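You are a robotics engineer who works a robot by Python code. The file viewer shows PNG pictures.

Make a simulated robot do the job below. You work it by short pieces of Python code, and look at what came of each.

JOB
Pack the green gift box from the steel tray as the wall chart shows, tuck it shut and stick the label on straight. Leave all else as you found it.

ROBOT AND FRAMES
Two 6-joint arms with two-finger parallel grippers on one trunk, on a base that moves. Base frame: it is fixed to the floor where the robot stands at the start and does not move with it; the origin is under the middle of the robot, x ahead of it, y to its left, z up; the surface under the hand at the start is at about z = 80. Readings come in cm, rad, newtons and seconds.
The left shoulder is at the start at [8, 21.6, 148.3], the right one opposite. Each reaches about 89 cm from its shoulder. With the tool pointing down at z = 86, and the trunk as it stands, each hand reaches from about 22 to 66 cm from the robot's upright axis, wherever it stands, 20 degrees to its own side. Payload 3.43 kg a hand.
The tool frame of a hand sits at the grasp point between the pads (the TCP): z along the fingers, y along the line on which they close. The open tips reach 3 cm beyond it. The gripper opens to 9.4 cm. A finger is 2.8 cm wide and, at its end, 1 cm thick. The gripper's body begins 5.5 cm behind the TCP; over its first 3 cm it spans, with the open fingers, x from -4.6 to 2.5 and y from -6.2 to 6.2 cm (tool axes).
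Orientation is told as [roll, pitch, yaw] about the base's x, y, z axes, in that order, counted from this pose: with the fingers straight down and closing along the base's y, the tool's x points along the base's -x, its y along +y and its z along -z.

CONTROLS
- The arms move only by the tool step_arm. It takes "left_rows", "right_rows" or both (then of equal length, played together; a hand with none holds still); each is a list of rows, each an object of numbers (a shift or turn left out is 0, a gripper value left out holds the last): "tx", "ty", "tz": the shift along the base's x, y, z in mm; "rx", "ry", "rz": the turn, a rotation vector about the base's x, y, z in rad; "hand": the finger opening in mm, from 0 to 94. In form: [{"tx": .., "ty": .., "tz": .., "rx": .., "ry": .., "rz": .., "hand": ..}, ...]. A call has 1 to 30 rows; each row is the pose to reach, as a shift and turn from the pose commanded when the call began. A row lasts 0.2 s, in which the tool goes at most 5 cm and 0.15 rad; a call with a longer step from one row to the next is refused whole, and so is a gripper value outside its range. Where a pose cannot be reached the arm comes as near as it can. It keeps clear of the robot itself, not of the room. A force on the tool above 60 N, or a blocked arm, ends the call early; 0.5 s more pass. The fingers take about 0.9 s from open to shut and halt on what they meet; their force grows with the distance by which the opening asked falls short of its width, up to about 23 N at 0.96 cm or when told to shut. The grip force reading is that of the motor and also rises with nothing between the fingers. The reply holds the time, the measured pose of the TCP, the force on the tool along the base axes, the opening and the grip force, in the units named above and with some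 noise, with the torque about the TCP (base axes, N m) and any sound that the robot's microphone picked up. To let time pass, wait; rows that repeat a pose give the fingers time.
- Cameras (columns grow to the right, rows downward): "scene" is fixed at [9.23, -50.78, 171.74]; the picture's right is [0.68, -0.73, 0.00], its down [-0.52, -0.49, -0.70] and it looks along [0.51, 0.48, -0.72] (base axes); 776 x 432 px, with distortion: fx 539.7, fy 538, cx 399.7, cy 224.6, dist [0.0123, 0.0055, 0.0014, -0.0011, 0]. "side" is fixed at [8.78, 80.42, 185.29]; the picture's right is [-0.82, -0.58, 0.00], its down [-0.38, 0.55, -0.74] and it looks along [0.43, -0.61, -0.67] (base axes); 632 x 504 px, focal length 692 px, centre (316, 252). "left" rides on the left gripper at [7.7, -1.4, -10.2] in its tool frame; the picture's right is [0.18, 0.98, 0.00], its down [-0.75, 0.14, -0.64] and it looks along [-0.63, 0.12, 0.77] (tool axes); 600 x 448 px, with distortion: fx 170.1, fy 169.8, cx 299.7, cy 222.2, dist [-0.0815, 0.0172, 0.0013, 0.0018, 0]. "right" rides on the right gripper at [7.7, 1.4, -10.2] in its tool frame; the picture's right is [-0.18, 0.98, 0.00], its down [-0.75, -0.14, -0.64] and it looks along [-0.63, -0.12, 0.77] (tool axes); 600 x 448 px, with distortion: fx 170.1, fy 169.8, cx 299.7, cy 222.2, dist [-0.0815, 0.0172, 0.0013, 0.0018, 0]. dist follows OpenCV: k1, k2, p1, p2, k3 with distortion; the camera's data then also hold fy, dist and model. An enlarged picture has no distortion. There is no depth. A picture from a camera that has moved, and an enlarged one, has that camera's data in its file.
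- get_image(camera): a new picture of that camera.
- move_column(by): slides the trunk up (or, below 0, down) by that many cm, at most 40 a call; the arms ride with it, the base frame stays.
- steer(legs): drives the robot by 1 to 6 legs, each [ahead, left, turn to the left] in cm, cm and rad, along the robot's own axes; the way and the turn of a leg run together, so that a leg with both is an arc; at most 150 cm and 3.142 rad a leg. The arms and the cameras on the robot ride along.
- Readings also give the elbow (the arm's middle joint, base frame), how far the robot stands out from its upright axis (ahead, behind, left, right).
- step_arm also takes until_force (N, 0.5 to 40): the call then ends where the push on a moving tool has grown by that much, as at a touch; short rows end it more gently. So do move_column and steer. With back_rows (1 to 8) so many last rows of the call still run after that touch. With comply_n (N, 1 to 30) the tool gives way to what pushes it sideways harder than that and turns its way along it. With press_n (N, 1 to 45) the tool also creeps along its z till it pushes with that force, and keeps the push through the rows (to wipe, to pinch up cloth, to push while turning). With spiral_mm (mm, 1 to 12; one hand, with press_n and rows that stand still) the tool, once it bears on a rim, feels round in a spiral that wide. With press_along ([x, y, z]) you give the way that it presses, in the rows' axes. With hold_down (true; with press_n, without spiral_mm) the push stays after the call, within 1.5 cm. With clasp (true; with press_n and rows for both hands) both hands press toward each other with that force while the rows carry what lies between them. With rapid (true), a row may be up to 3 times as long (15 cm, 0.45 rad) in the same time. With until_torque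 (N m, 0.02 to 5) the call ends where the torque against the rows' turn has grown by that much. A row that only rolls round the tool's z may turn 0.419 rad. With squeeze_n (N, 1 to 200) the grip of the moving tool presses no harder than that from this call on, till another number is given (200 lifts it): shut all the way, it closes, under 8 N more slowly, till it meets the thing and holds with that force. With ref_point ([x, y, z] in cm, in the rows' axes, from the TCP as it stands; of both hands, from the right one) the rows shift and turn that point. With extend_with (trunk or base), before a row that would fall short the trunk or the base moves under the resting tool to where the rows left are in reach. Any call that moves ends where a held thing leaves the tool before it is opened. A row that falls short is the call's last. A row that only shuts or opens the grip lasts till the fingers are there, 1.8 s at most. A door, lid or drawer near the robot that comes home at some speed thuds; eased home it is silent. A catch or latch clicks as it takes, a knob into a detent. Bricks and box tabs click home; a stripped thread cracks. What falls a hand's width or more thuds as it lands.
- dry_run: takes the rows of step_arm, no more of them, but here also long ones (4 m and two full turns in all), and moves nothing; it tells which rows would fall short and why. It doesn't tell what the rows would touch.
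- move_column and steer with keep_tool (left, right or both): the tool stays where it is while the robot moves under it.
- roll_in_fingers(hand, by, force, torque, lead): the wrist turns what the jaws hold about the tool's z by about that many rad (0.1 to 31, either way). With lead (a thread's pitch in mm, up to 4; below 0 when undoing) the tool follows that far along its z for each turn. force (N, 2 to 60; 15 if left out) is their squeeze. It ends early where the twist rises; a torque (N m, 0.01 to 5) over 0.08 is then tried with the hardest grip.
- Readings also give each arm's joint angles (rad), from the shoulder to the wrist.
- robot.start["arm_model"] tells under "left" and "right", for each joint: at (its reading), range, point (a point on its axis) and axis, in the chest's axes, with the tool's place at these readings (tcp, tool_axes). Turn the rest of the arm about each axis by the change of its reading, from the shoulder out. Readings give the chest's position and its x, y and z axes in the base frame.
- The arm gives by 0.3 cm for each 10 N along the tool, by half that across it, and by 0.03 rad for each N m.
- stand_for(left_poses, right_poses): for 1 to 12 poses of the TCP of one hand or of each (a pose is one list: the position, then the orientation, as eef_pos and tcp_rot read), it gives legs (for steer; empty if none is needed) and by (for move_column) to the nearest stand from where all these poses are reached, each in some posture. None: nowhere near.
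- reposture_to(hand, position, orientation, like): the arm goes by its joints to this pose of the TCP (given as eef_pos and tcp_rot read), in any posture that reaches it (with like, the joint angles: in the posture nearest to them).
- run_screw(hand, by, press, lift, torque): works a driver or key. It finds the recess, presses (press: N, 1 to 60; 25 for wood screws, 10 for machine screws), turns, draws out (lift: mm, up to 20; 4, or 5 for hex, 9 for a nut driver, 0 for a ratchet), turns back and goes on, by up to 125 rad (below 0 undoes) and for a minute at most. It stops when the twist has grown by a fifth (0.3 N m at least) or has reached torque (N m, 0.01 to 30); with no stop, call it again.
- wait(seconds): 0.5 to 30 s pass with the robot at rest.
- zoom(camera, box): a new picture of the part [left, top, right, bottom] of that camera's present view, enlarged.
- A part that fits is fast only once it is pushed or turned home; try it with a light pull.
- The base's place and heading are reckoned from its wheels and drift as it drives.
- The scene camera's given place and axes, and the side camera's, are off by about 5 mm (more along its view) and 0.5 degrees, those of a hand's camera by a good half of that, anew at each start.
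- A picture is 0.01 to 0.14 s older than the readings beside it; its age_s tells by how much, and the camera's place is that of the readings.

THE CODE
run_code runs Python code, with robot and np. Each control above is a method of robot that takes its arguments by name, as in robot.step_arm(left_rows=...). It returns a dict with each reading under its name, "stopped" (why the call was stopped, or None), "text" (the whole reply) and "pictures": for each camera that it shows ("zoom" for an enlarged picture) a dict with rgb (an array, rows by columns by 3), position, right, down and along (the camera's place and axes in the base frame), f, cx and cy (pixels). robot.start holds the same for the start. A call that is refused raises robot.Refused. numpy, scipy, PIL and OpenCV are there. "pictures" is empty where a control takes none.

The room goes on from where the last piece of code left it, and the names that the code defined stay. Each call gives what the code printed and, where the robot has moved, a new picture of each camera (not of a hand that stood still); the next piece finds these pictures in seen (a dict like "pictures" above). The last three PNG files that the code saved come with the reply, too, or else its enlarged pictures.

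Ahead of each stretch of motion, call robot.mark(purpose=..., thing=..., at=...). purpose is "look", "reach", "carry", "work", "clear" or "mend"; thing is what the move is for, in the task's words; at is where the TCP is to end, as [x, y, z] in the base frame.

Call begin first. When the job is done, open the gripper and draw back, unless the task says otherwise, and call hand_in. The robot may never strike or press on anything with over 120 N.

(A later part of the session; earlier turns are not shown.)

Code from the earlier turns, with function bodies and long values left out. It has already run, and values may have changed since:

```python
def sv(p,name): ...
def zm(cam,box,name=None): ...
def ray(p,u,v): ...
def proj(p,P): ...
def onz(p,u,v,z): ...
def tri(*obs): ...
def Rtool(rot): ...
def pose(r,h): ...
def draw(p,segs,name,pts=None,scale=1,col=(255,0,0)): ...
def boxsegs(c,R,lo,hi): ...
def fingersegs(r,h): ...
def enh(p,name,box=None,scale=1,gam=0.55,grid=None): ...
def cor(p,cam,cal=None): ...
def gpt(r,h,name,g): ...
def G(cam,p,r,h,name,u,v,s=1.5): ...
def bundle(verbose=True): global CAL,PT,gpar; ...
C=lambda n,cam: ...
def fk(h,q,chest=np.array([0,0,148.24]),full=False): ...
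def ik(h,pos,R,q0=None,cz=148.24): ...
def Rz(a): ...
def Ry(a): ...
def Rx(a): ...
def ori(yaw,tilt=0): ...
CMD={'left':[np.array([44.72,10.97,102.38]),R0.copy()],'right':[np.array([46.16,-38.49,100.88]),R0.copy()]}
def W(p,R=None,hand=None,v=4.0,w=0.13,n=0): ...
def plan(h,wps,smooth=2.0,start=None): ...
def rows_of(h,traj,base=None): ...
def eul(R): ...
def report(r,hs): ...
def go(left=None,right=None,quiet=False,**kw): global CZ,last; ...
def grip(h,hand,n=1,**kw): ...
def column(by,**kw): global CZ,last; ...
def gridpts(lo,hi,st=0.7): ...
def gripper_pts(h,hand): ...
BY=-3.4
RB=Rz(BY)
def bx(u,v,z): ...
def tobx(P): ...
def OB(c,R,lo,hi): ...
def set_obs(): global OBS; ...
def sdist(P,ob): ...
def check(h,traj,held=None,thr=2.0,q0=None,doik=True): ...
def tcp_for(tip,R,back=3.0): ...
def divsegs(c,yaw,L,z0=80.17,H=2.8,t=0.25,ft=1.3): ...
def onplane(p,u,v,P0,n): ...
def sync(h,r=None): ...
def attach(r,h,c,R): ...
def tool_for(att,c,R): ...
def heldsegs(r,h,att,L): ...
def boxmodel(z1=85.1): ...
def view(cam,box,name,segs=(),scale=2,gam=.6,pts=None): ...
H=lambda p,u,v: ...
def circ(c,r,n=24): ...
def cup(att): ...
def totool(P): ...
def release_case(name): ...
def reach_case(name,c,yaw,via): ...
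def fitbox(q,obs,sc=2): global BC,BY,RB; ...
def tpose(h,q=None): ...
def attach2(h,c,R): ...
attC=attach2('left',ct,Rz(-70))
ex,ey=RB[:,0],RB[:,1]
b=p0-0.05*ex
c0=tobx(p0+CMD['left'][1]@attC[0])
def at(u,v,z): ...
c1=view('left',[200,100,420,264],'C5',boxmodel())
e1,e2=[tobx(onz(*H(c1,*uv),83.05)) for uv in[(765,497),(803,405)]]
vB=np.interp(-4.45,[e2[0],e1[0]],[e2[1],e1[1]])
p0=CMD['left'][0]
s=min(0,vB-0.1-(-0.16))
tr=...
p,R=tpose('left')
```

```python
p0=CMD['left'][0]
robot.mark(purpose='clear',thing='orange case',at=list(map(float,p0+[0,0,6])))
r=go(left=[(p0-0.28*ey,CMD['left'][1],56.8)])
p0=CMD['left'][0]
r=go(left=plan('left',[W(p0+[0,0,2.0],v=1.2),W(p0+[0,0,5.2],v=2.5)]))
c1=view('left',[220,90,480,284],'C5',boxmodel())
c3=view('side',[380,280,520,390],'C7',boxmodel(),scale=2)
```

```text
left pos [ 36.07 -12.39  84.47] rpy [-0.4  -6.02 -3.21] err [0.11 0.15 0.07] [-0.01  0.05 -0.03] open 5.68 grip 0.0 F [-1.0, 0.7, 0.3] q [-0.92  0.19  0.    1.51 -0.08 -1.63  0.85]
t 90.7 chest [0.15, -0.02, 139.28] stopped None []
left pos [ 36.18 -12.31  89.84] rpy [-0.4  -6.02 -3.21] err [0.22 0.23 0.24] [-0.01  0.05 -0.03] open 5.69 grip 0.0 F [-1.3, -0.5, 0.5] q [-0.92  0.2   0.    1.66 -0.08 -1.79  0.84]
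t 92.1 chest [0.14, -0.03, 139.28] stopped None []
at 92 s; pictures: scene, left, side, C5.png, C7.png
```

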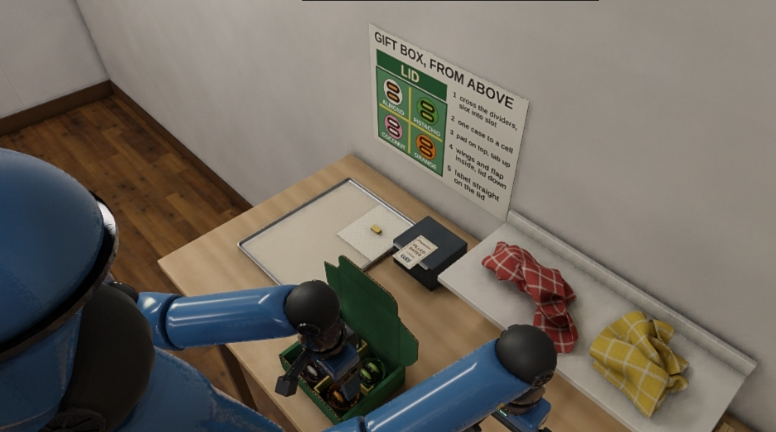

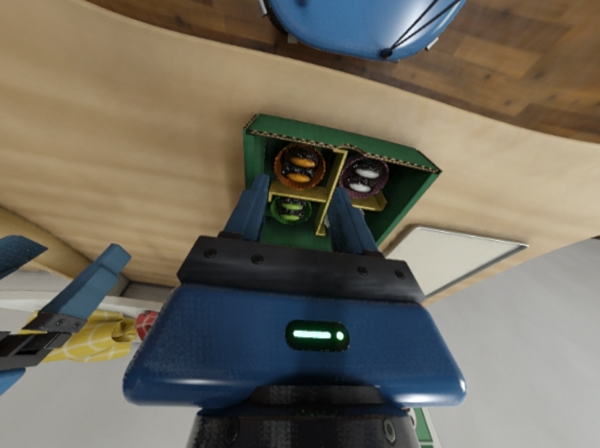

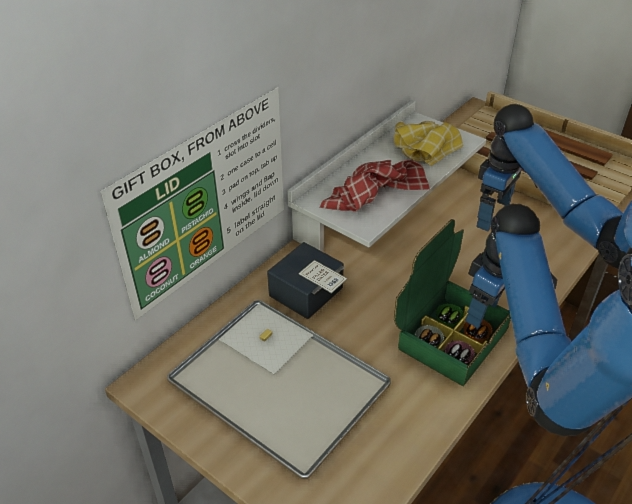

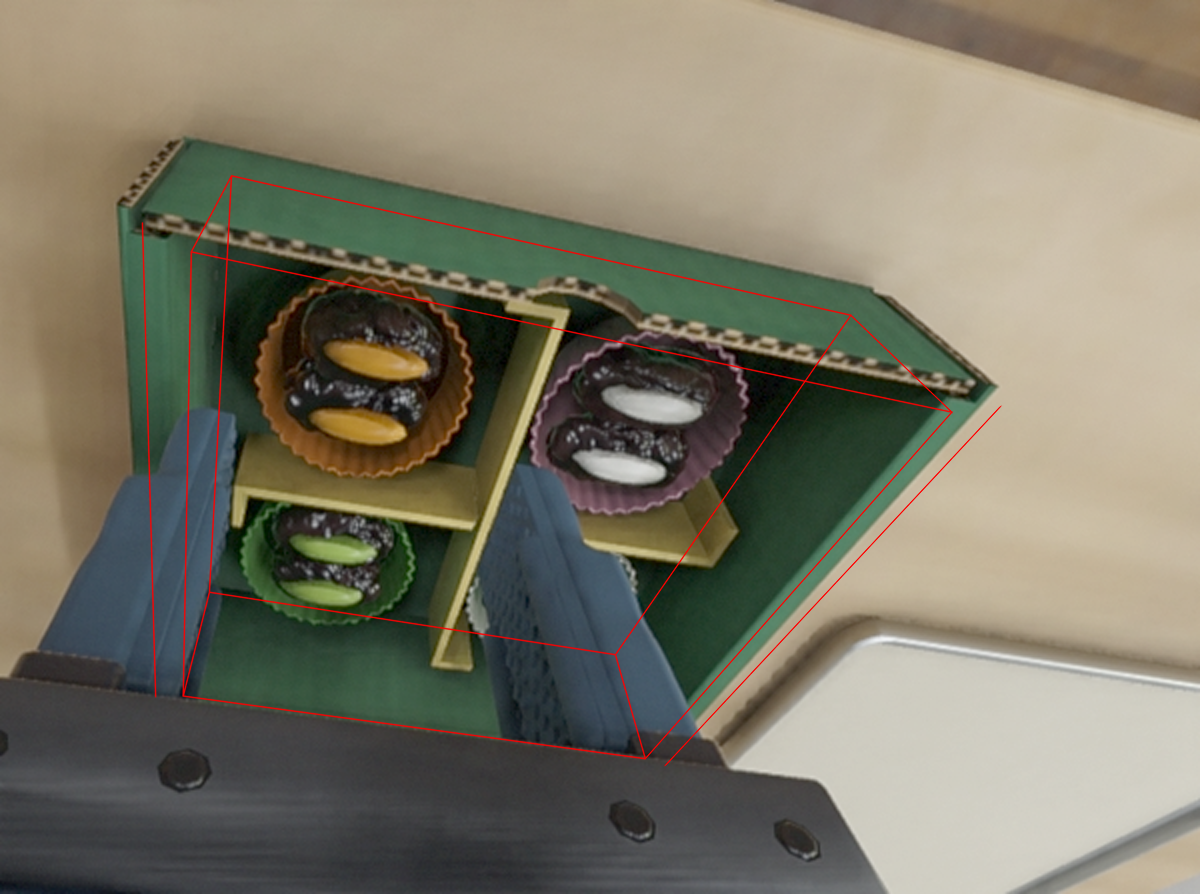

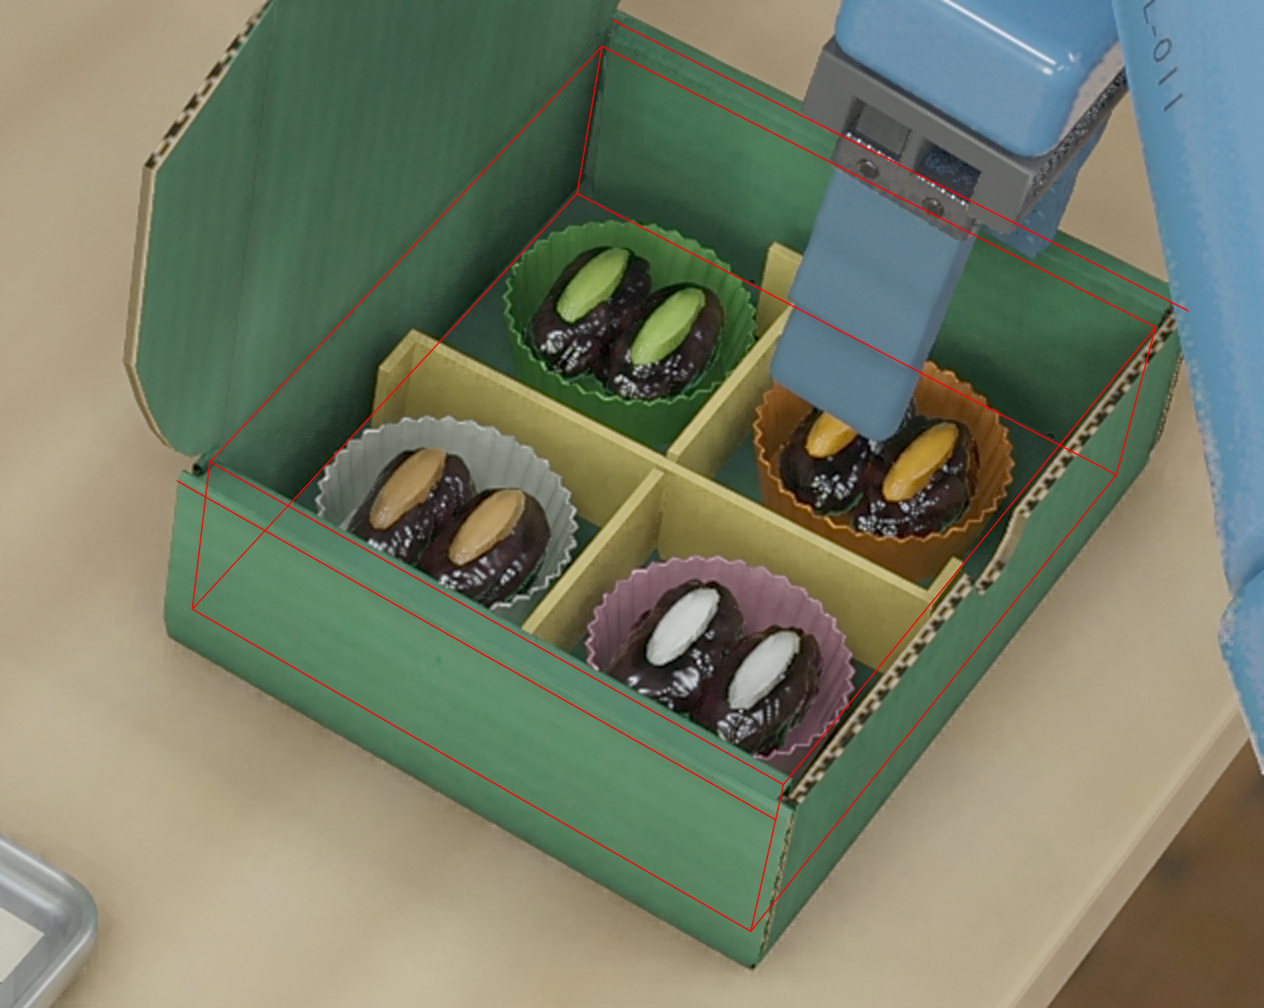

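```python
f=lambda uv,z:tobx(onz(*H(c1,*uv),z))
print('FRo',f((119,204),85.1),'FLo',f((997,388),85.1),'R in',f((172,330),85.08),'L in',f((943,403),85.1),f((687,703),85.1),'front in',f((350,270),85.1),f((800,365),85.1))
print('A right',f((234,487),83.05),f((232,527),83.05),'A left',f((713,567),83.05),f((738,531),83.05),'B near',f((570,310),83.05),f((508,300),83.05),'B far',f((432,667),83.05),f((471,669),83.05))
print('orange',f((365,378),82.15),'coco',f((640,420),82.15))
c2=view('scene',[265,290,435,432],'C9',boxmodel(),scale=2)
```

```text
FRo [-7.42 -9.27 85.1 ] FLo [-7.53  8.49 85.1 ] R in [-5.27 -8.35 85.08] L in [-7.01  7.68 85.1 ] [ 3.71  7.8  85.1 ] front in [-7.14 -5.05 85.1 ] [-7.16  4.25 85.1 ]
A right [-0.11 -7.1  83.05] [ 1.32 -7.07 83.05] A left [-0.2   7.1  83.05] [-1.6   7.05 83.05] B near [-6.52 -0.05 83.05] [-6.45 -1.46 83.05] B far [ 6.15  0.18 83.05] [ 5.95  1.53 83.05]
orange [-3.52 -4.13 82.15] coco [-3.85  3.19 82.15]
at 92 s; pictures: C9.png
```

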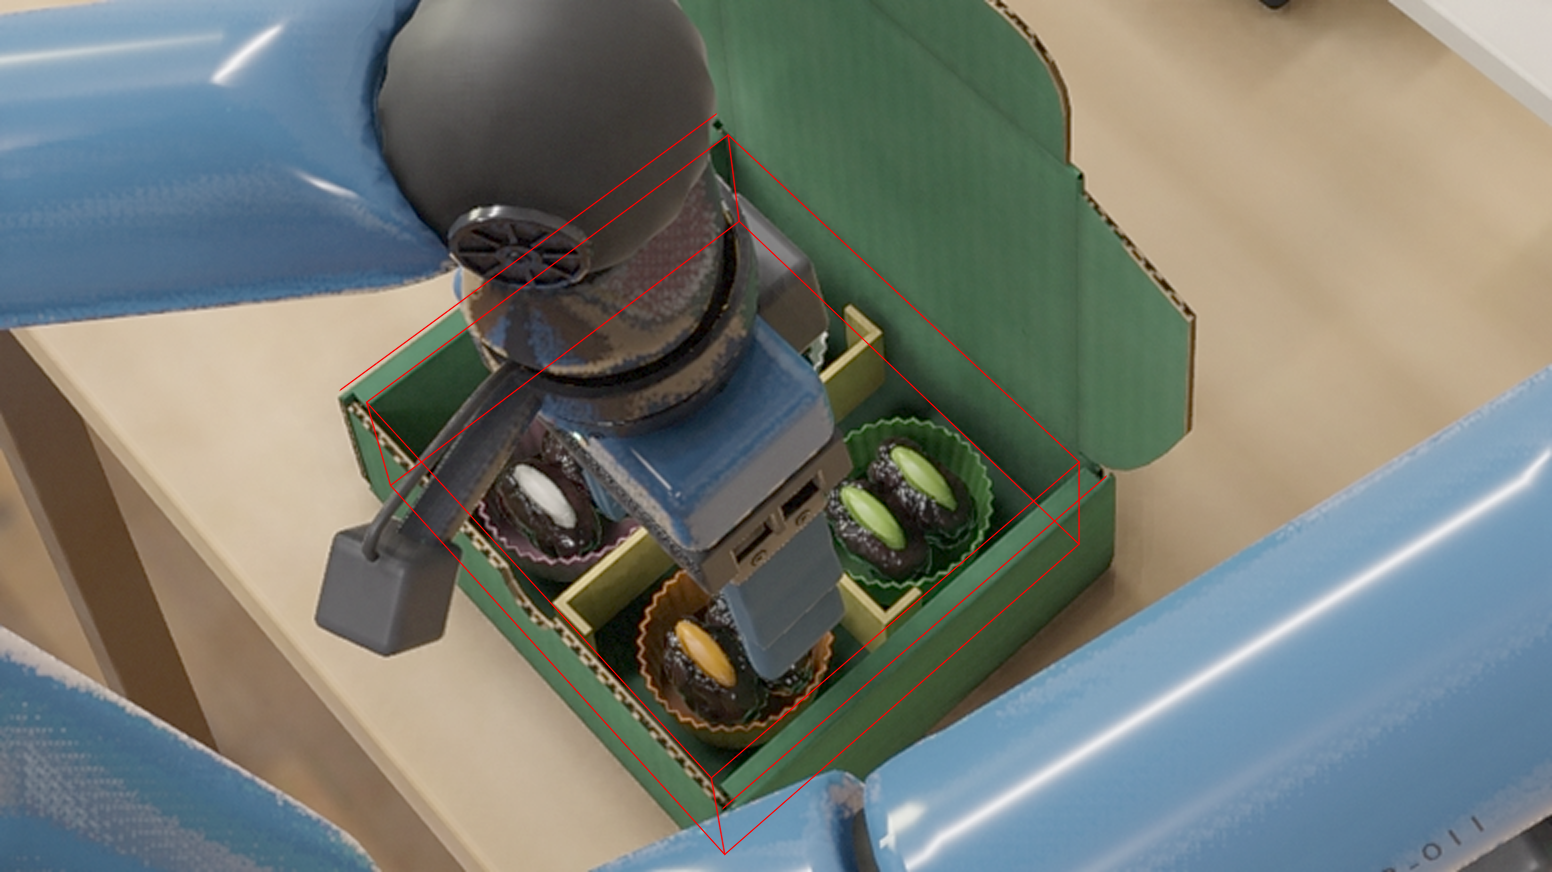

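```python
fitbox(c2,dict(FLo=(339,398),FRo=(724,812),BRo=(1115,477)))
print('hand cam: walls',f((172,330),85.08),f((943,403),85.1),'B',f((520,432),83.05),f((570,310),83.05),'A',f((350,503),83.05))
p,R=tpose('left'); print(p-CMD['left'][0]); CMD['left'][0]=CMD['left'][0]+[0.1,0.12,0.1]
vc=(f((172,330),85.08)[1]+f((943,403),85.1)[1]+0.05)/2; print(vc)
Rp=ori(BY,6); pp=tcp_for(bx(-2.0,vc+0.03,82.45),Rp)
robot.mark(purpose='work',thing='crossed dividers, centre them',at=list(map(float,pp)))
tr=plan('left',[W(pp+[0,0,3.2],Rp,15,v=1.5),W(pp+[0,0,1.3],Rp,15,v=1.0)])
r=go(left=tr)
p,R=tpose('left'); print('tips',tobx(p+R@[0,0,3]))
c1=view('left',[220,100,400,234],'C5',scale=1)
```

```text
box [39.63 -8.95 80.  ] -3.105170533668425 res [0.14 0.19 0.09]
hand cam: walls [-5.29 -8.07 85.08] [-6.91  7.97 85.1 ] B [-3.31  0.2  83.05] [-6.48  0.24 83.05] A [-0.23 -3.64 83.05]
[-0.08  0.15  0.07]
-0.023490008358042845
left pos [37.38 -8.83 86.76] rpy [ 0.11 -5.79 -3.27] err [ 0.06 -0.01  0.03] [ 0.13  0.21 -0.15] open 3.45 grip 0.0 F [0.8, 0.6, 0.1] q [-0.84  0.15  0.    1.64 -0.07 -1.71  0.77]
t 94.0 chest [0.15, -0.02, 139.28] stopped None []
tips [-2.03 -0.08 83.68]
at 95 s; pictures: scene, left, side, C5.png
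```

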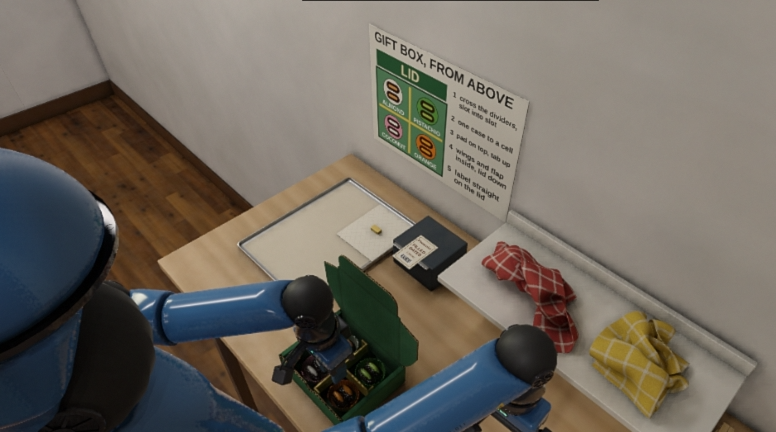

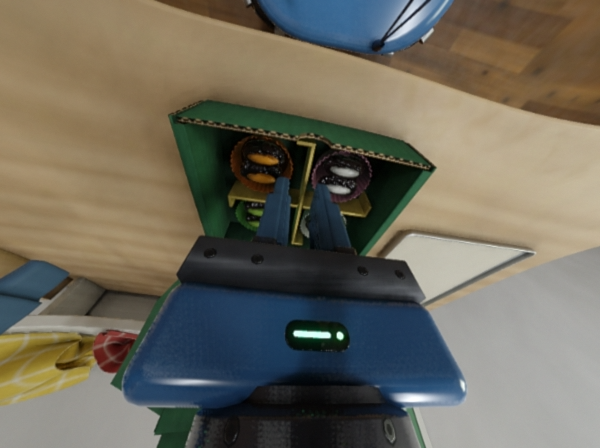

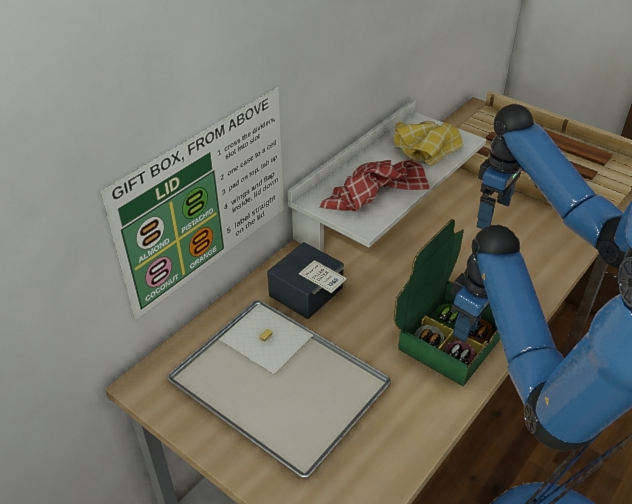

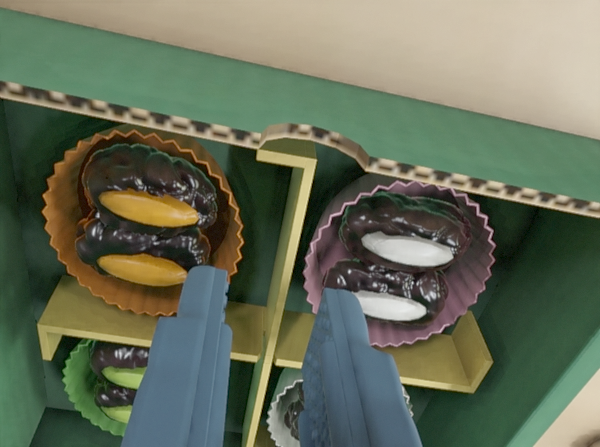

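```python
p0=CMD['left'][0]; ex,ey=RB[:,0],RB[:,1]
r=go(left=plan('left',[W(p0+[0,0,-1.15],hand=13,v=0.8)],smooth=1),until_force=4,squeeze_n=12)
r=grip('left',0)
p,R=tpose('left'); print('tips',tobx(p+R@[0,0,3]))
c1=view('left',[150,90,470,260],'C5',boxmodel(),scale=2)
c3=view('side',[380,280,520,390],'C7',boxmodel(),scale=1)
```

```text
left pos [37.43 -8.86 85.81] rpy [ 0.4  -5.67 -3.32] err [0. 0. 0.] [0. 0. 0.] open 1.79 grip 0.1 F [0.2, 0.7, -0.3] q [-0.84  0.15  0.    1.61 -0.07 -1.69  0.77]
t 96.4 chest [0.16, -0.05, 139.28] stopped stopped in row 3 (left hand): the force on the tool changed by as much as was asked; the commanded pose now lies on the row's line, as far along as the tool got []
left pos [37.41 -8.81 85.79] rpy [ 0.06 -5.9  -3.27] err [-0.02  0.05 -0.02] [-0.35 -0.21  0.02] open 0.18 grip 10.6 F [-0.2, -0.3, 0.0] q [-0.84  0.14  0.    1.61 -0.07 -1.68  0.77]
t 97.5 chest [0.14, -0.02, 139.28] stopped None []
tips [-2.   -0.12 82.73]
at 98 s; pictures: scene, left, side, C5.png, C7.png
```

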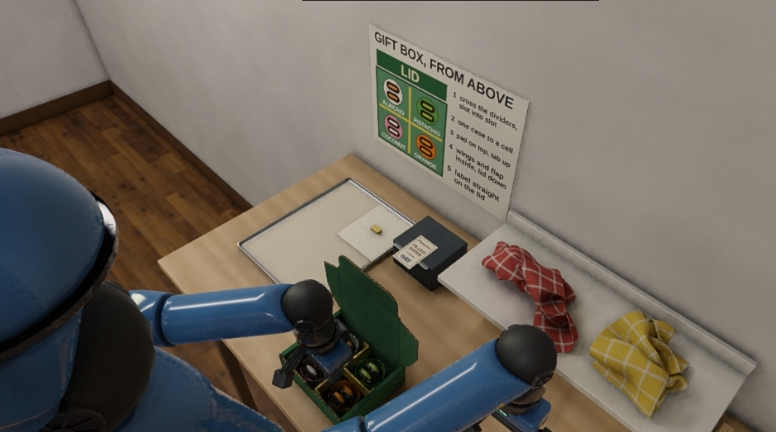

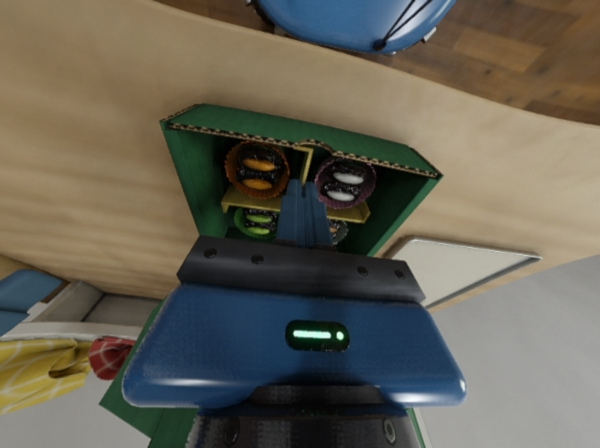

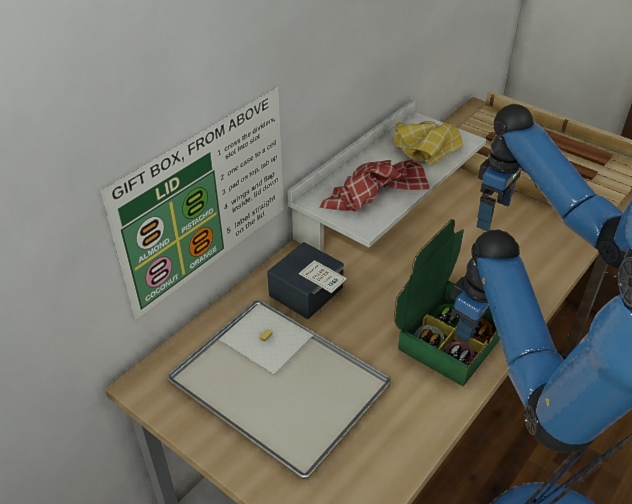

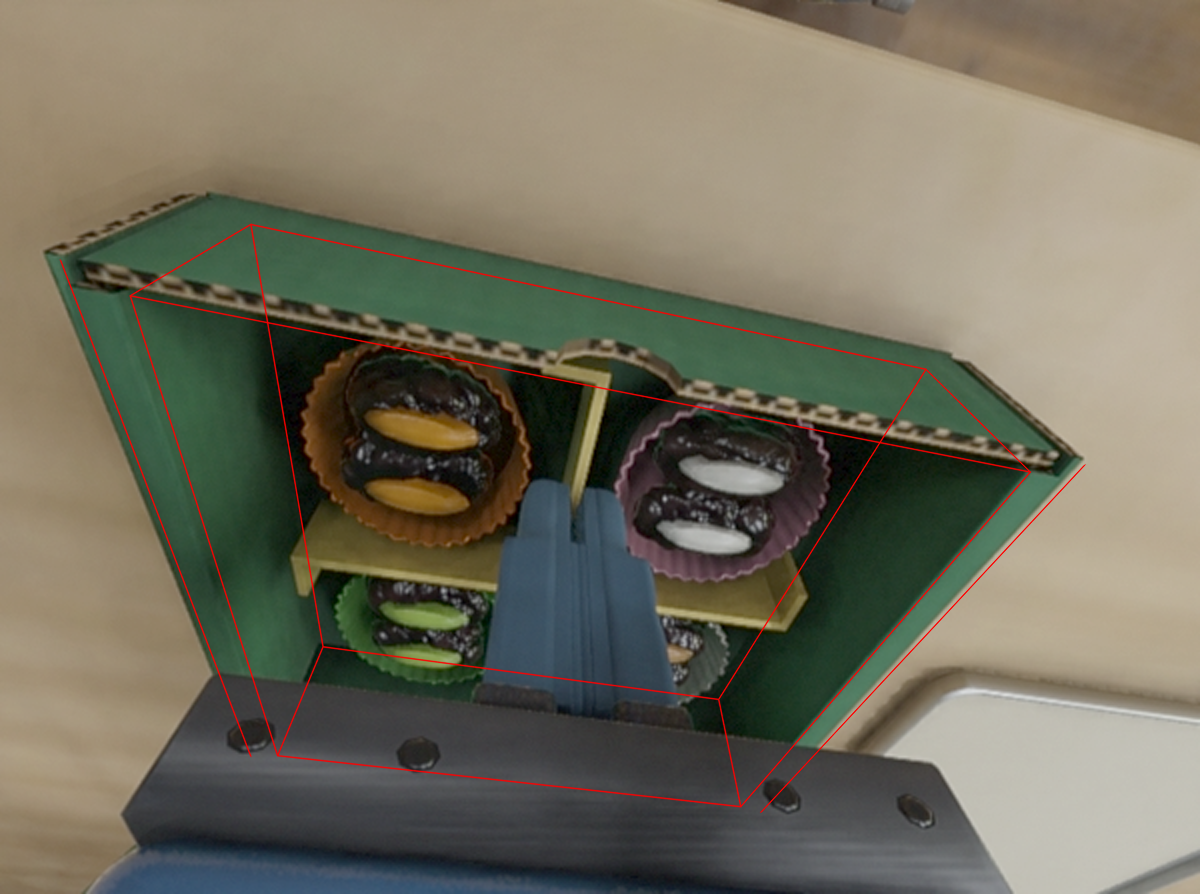

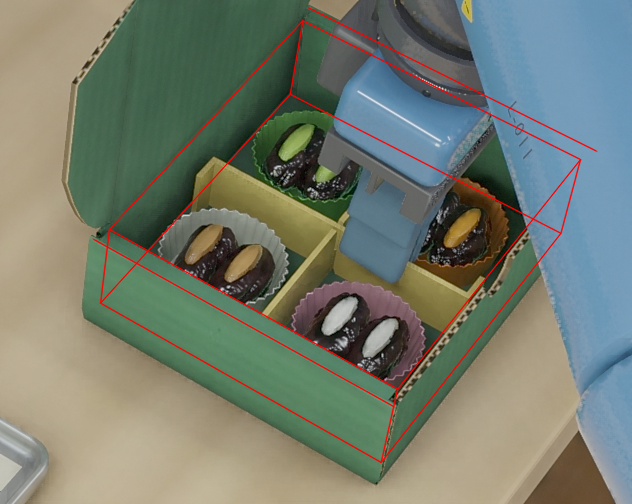

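```python
f=lambda uv,z:tobx(onz(*H(c1,*uv),z))
print('walls',f((124,300),85.08),f((1030,478),85.1),'A',f((291,557),83.05),f((786,631),83.05),'B near',f((610,373),83.05),'front',f((400,340),85.1))
robot.mark(purpose='clear',thing='crossed dividers',at=list(map(float,CMD['left'][0]+[0,0,5])))
r=grip('left',9,n=1)
Rp=ori(-2,16); tab=np.array([70.15,12.33,80.52])
corner=tab+Rz(-2)@[-0.75,0,0.15]
pp=corner-Rp@[1.4,0,3]; print(pp)
robot.mark(purpose='reach',thing='pad, by its tab',at=list(map(float,pp)))
p0=CMD['left'][0]
tr=plan('left',[W(p0+[0,0,5],v=2.5),W([40,10,91],ori(-2,10),25),W([55,13.5,90.5],Rp,38),W(pp+[-0.5,0,4],Rp,38),W(pp+[0,0,1.8],Rp,38,v=1.5)])
check('left',tr+[(pp,Rp,38)])
r=go(left=tr)
p,R=tpose('left'); print(p-CMD['left'][0])
tabs=boxsegs(tab,Rz(-2),[-.65,-1.22,0],[.65,1.22,1.0])+boxsegs(np.array([70.1,12.35,80.2]),Rz(-2),[-7,-6,0],[7,6,.32])
c1=view('left',[200,90,420,254],'P1',tabs)
c2=view('scene',[265,290,435,432],'C9',boxmodel(),scale=2)
```

```text
walls [-6.77 -8.13 85.08] [-6.75  8.11 85.1 ] A [ 0.05 -7.25 83.05] [ 0.04  6.94 83.05] B near [-6.34 -0.02 83.05] front [-7.   -3.81 85.1 ]
left pos [37.44 -8.83 85.76] rpy [ 0.06 -5.9  -3.27] err [ 0.01  0.03 -0.05] [-0.35 -0.21  0.02] open 0.97 grip 0.1 F [-0.3, -0.8, -0.1] q [-0.84  0.14  0.    1.61 -0.07 -1.68  0.77]
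t 98.3 chest [0.15, -0.04, 139.28] stopped None []
[69.92 12.34 83.94]
19 rows; close: {('fing', 'table'): (np.float64(0.52), 18)} ik 0.0 maxdq 0.23 [-0.16  0.74  0.    0.59 -0.04 -1.05  0.14]
left pos [69.87 12.49 85.67] rpy [ -0.11 -16.21  -1.66] err [-0.05  0.15 -0.07] [-0.12 -0.21  0.31] open 3.72 grip 0.0 F [-0.1, 0.2, 0.6] q [-0.16  0.69  0.    0.72 -0.04 -1.14  0.14]
t 102.2 chest [0.14, -0.02, 139.28] stopped None []
[ 0.03  0.06 -0.  ]
at 102 s; pictures: scene, left, side, P1.png, C9.png
```

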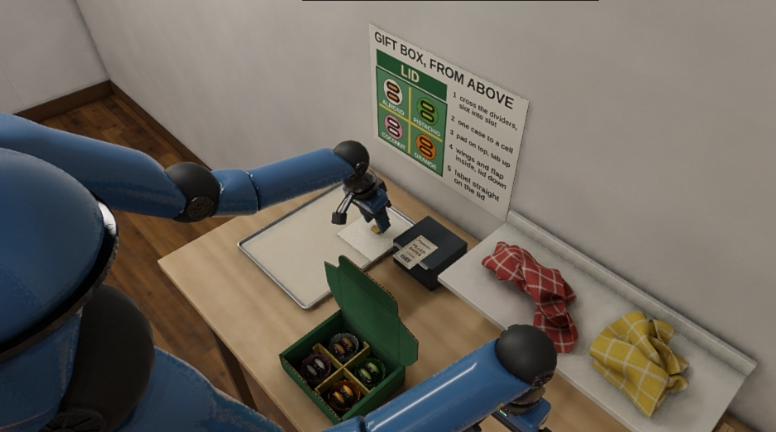

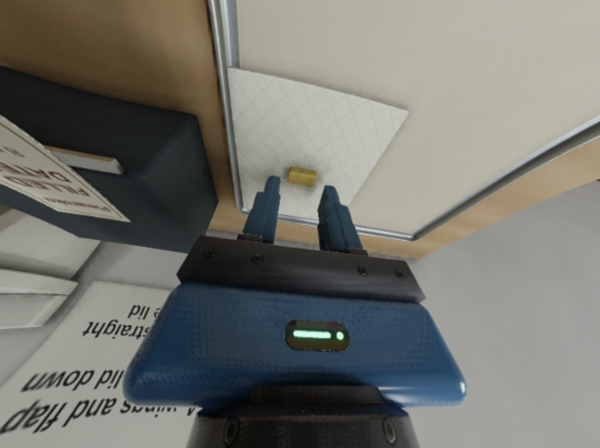

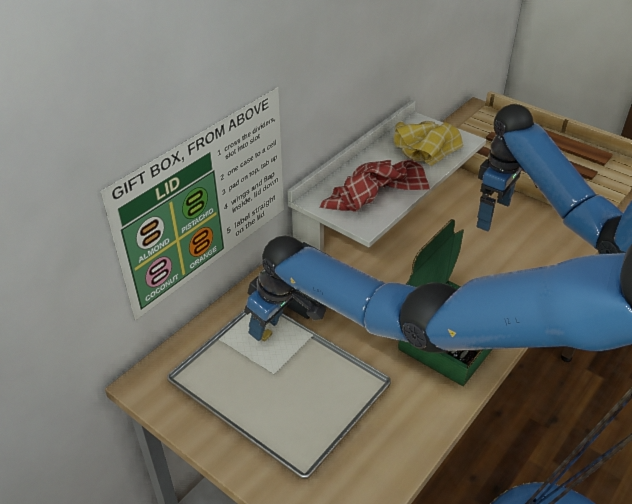

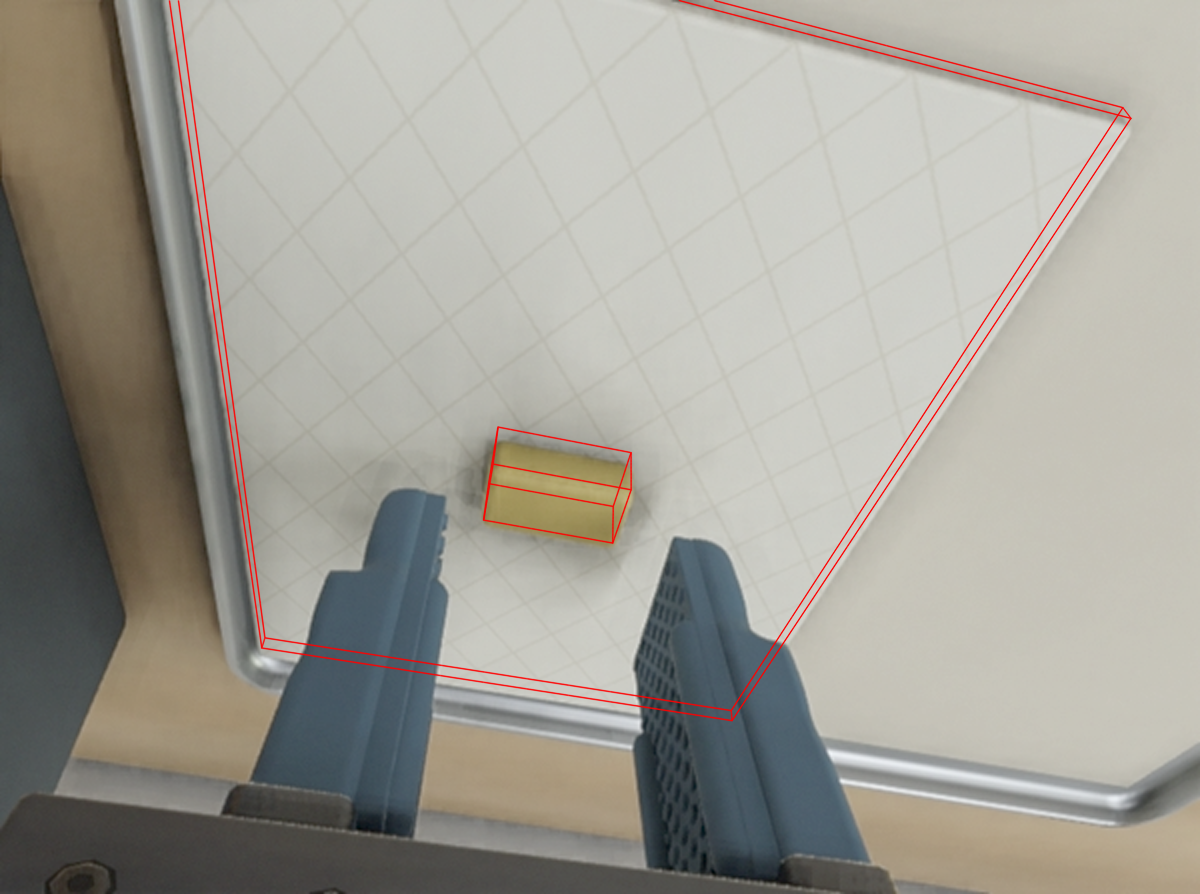

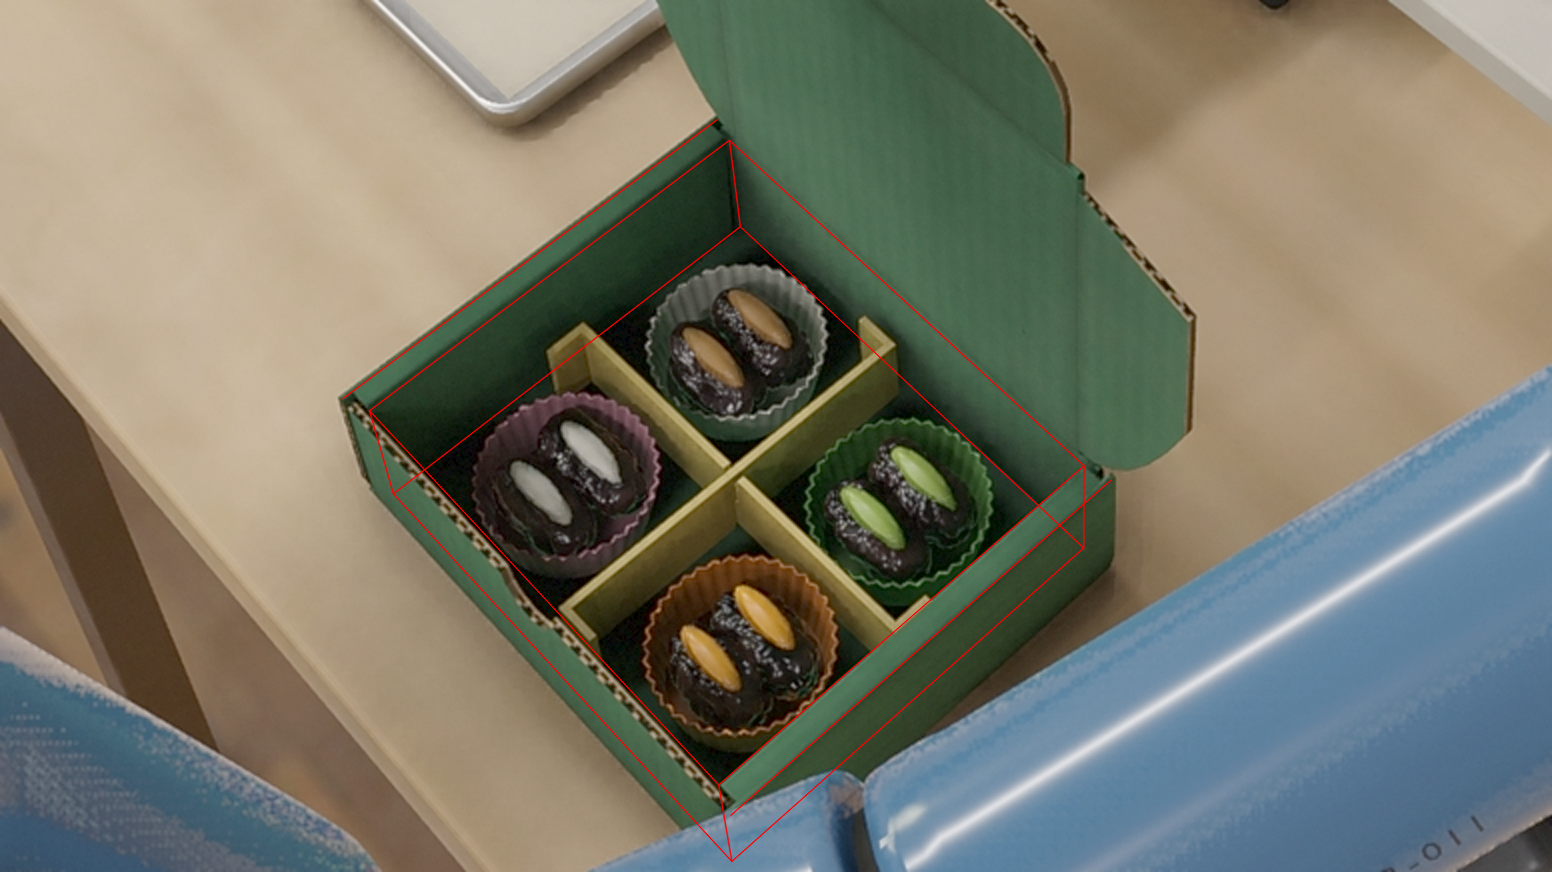

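```python
fitbox(c2,dict(FLo=(339,398),FRo=(724,811),BRo=(1115,477),BLo=(714,122)))
r=go(left=plan('left',[W(pp+[0.05,-0.05,0],Rp,34,v=0.7)],smooth=1),until_force=3)
r=grip('left',0,squeeze_n=12)
p,R=tpose('left'); print('corner',p+R@[1.4,0,3])
c1=view('left',[200,90,420,254],'P1',tabs,scale=1)
c3=view('side',[225,290,305,365],'P2',scale=1)
```

```text
box [39.6  -8.98 80.  ] -3.0716278532967833 res [0.09 0.25 0.1  0.16]
left pos [69.93 12.33 83.97] rpy [ -0.06 -16.21  -1.78] err [0. 0. 0.] [0. 0. 0.] open 3.46 grip 0.1 F [-0.4, 0.2, 1.1] q [-0.16  0.73  0.    0.61 -0.04 -1.06  0.14]
t 103.8 chest [0.18, -0.04, 139.28] stopped stopped in row 4 (left hand): the force on the tool changed by as much as was asked; the commanded pose now lies on the row's line, as far along as the tool got []
left pos [69.91 12.35 83.97] rpy [ -0.06 -16.1   -1.78] err [-0.02  0.02  0.  ] [0.   0.11 0.  ] open 2.55 grip 11.0 F [0.4, 1.0, 0.4] q [-0.16  0.73  0.    0.6  -0.04 -1.06  0.14]
t 104.9 chest [0.13, -0.02, 139.28] stopped None []
corner [69.36 12.36 80.77]
at 105 s; pictures: scene, left, side, P1.png, P2.png
```

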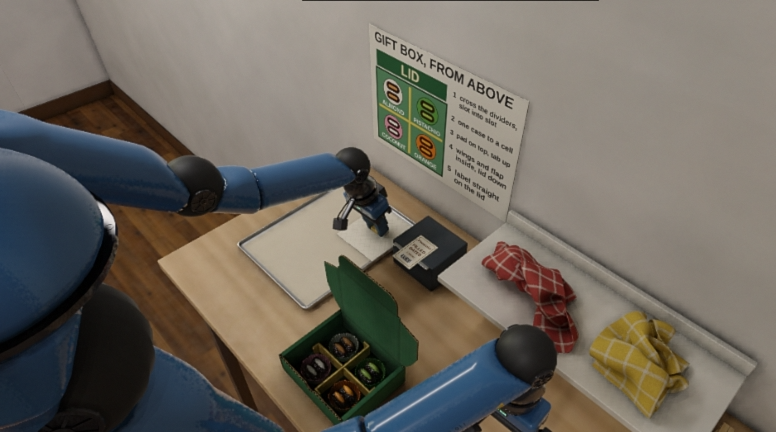

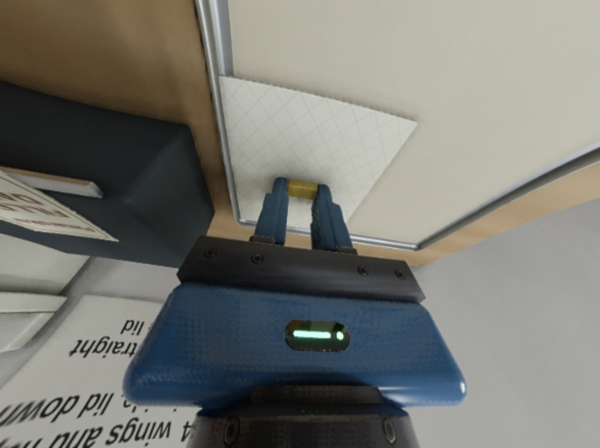

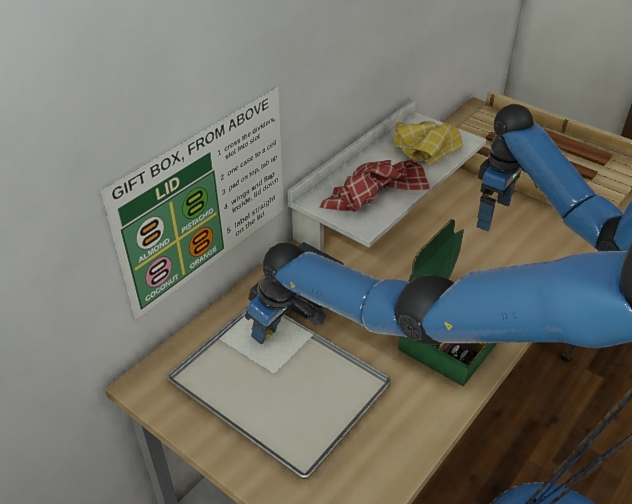

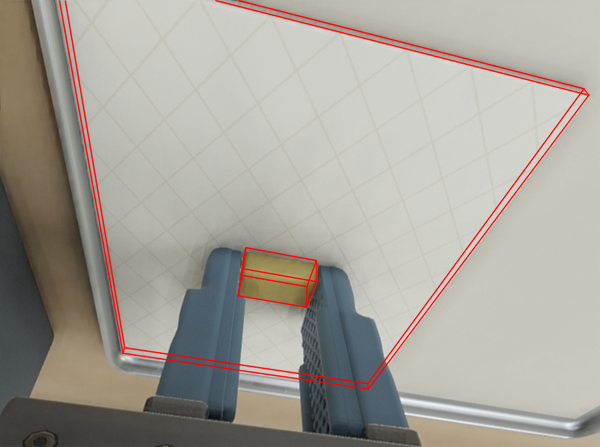

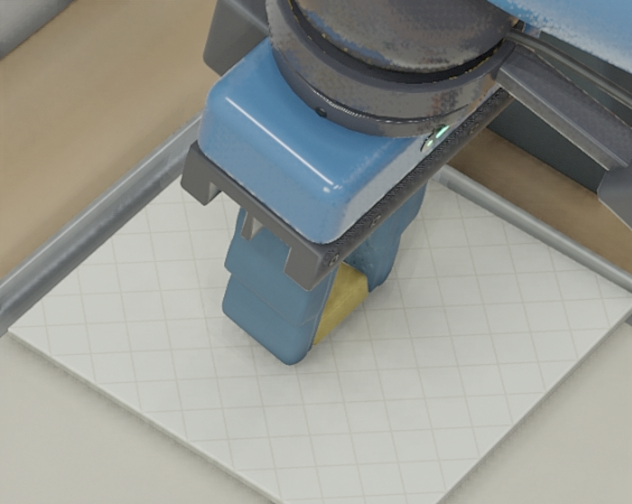

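```python
CMD['left']=list(tpose('left'))
BY=-3.2; RB=Rz(BY); set_obs()
attP=attach2('left',[70.13,12.35,80.2],Rz(-1.9))
heldP=gridpts([-7,-6,0],[7,6,.32])@attP[1].T+attP[0]
pt,Rt=tool_for(attP,bx(0.12,0,83.08),Rz(BY-90)); print(pt,eul(Rt))
p0=CMD['left'][0]
tr=plan('left',[W(p0+[-0.5,0.5,3],v=1.5),W([64,16,90.3],Rz(-10)@CMD['left'][1],v=3),W([48,18,90.8],Rz(25)@Rt,v=3.5),W([39,11,90.8],Rt,v=3.5),W(pt+[-0.5,1.5,4.0],v=3.5),W(pt+[-0.1,0,3.6],v=1.2),W(pt+[0,0,2.7],v=1)])
check('left',tr,heldP)
robot.mark(purpose='carry',thing='pad',at=list(map(float,pt)))
```

```text
[39.72 -8.73 86.92] [ -0.07 -16.11 -92.94]
25 rows; close: {('fing', 'table'): (np.float64(0.99), 0), ('held', 'table'): (np.float64(0.43), 0), ('held', 'wallL'): (np.float64(1.29), 24), ('held', 'wallF'): (np.float64(1.18), 24), ('held', 'lid'): (np.float64(0.78), 24), ('held', 'wings'): (np.float64(0.78), 24), ('body', 'lid'): (np.float64(1.48), 24), ('body', 'wings'): (np.float64(1.48), 24), ('held', 'wallR'): (np.float64(1.29), 24)} ik 0.0 maxdq 0.18 [-0.65  0.14  0.    1.71  0.23 -1.69 -0.92]
at 105 s; pictures: none, as the robot has not moved
```

```python
r=go(left=tr)
p,R=tpose('left'); cP=p+R@attP[0]; print('pad',tobx(cP))
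psegs=boxsegs(cP,R@attP[1],[-7,-6,0],[7,6,.32])
c1=view('left',[130,20,470,274],'P3',boxmodel()+psegs)
c2=view('scene',[265,290,435,432],'C9',boxmodel()+psegs,scale=2)
```

```text
left pos [39.67 -8.62 89.76] rpy [ -0.46 -16.33 -92.99] err [-0.05  0.11  0.14] [-0.2   0.39 -0.16] open 2.54 grip 10.5 F [0.5, 0.4, 0.7] q [-0.65  0.14  0.    1.71  0.24 -1.69 -0.92]
t 110.3 chest [0.14, -0.03, 139.28] stopped None []
pad [-0.03 -0.02 85.86]
at 110 s; pictures: scene, left, side, P3.png, C9.png
```

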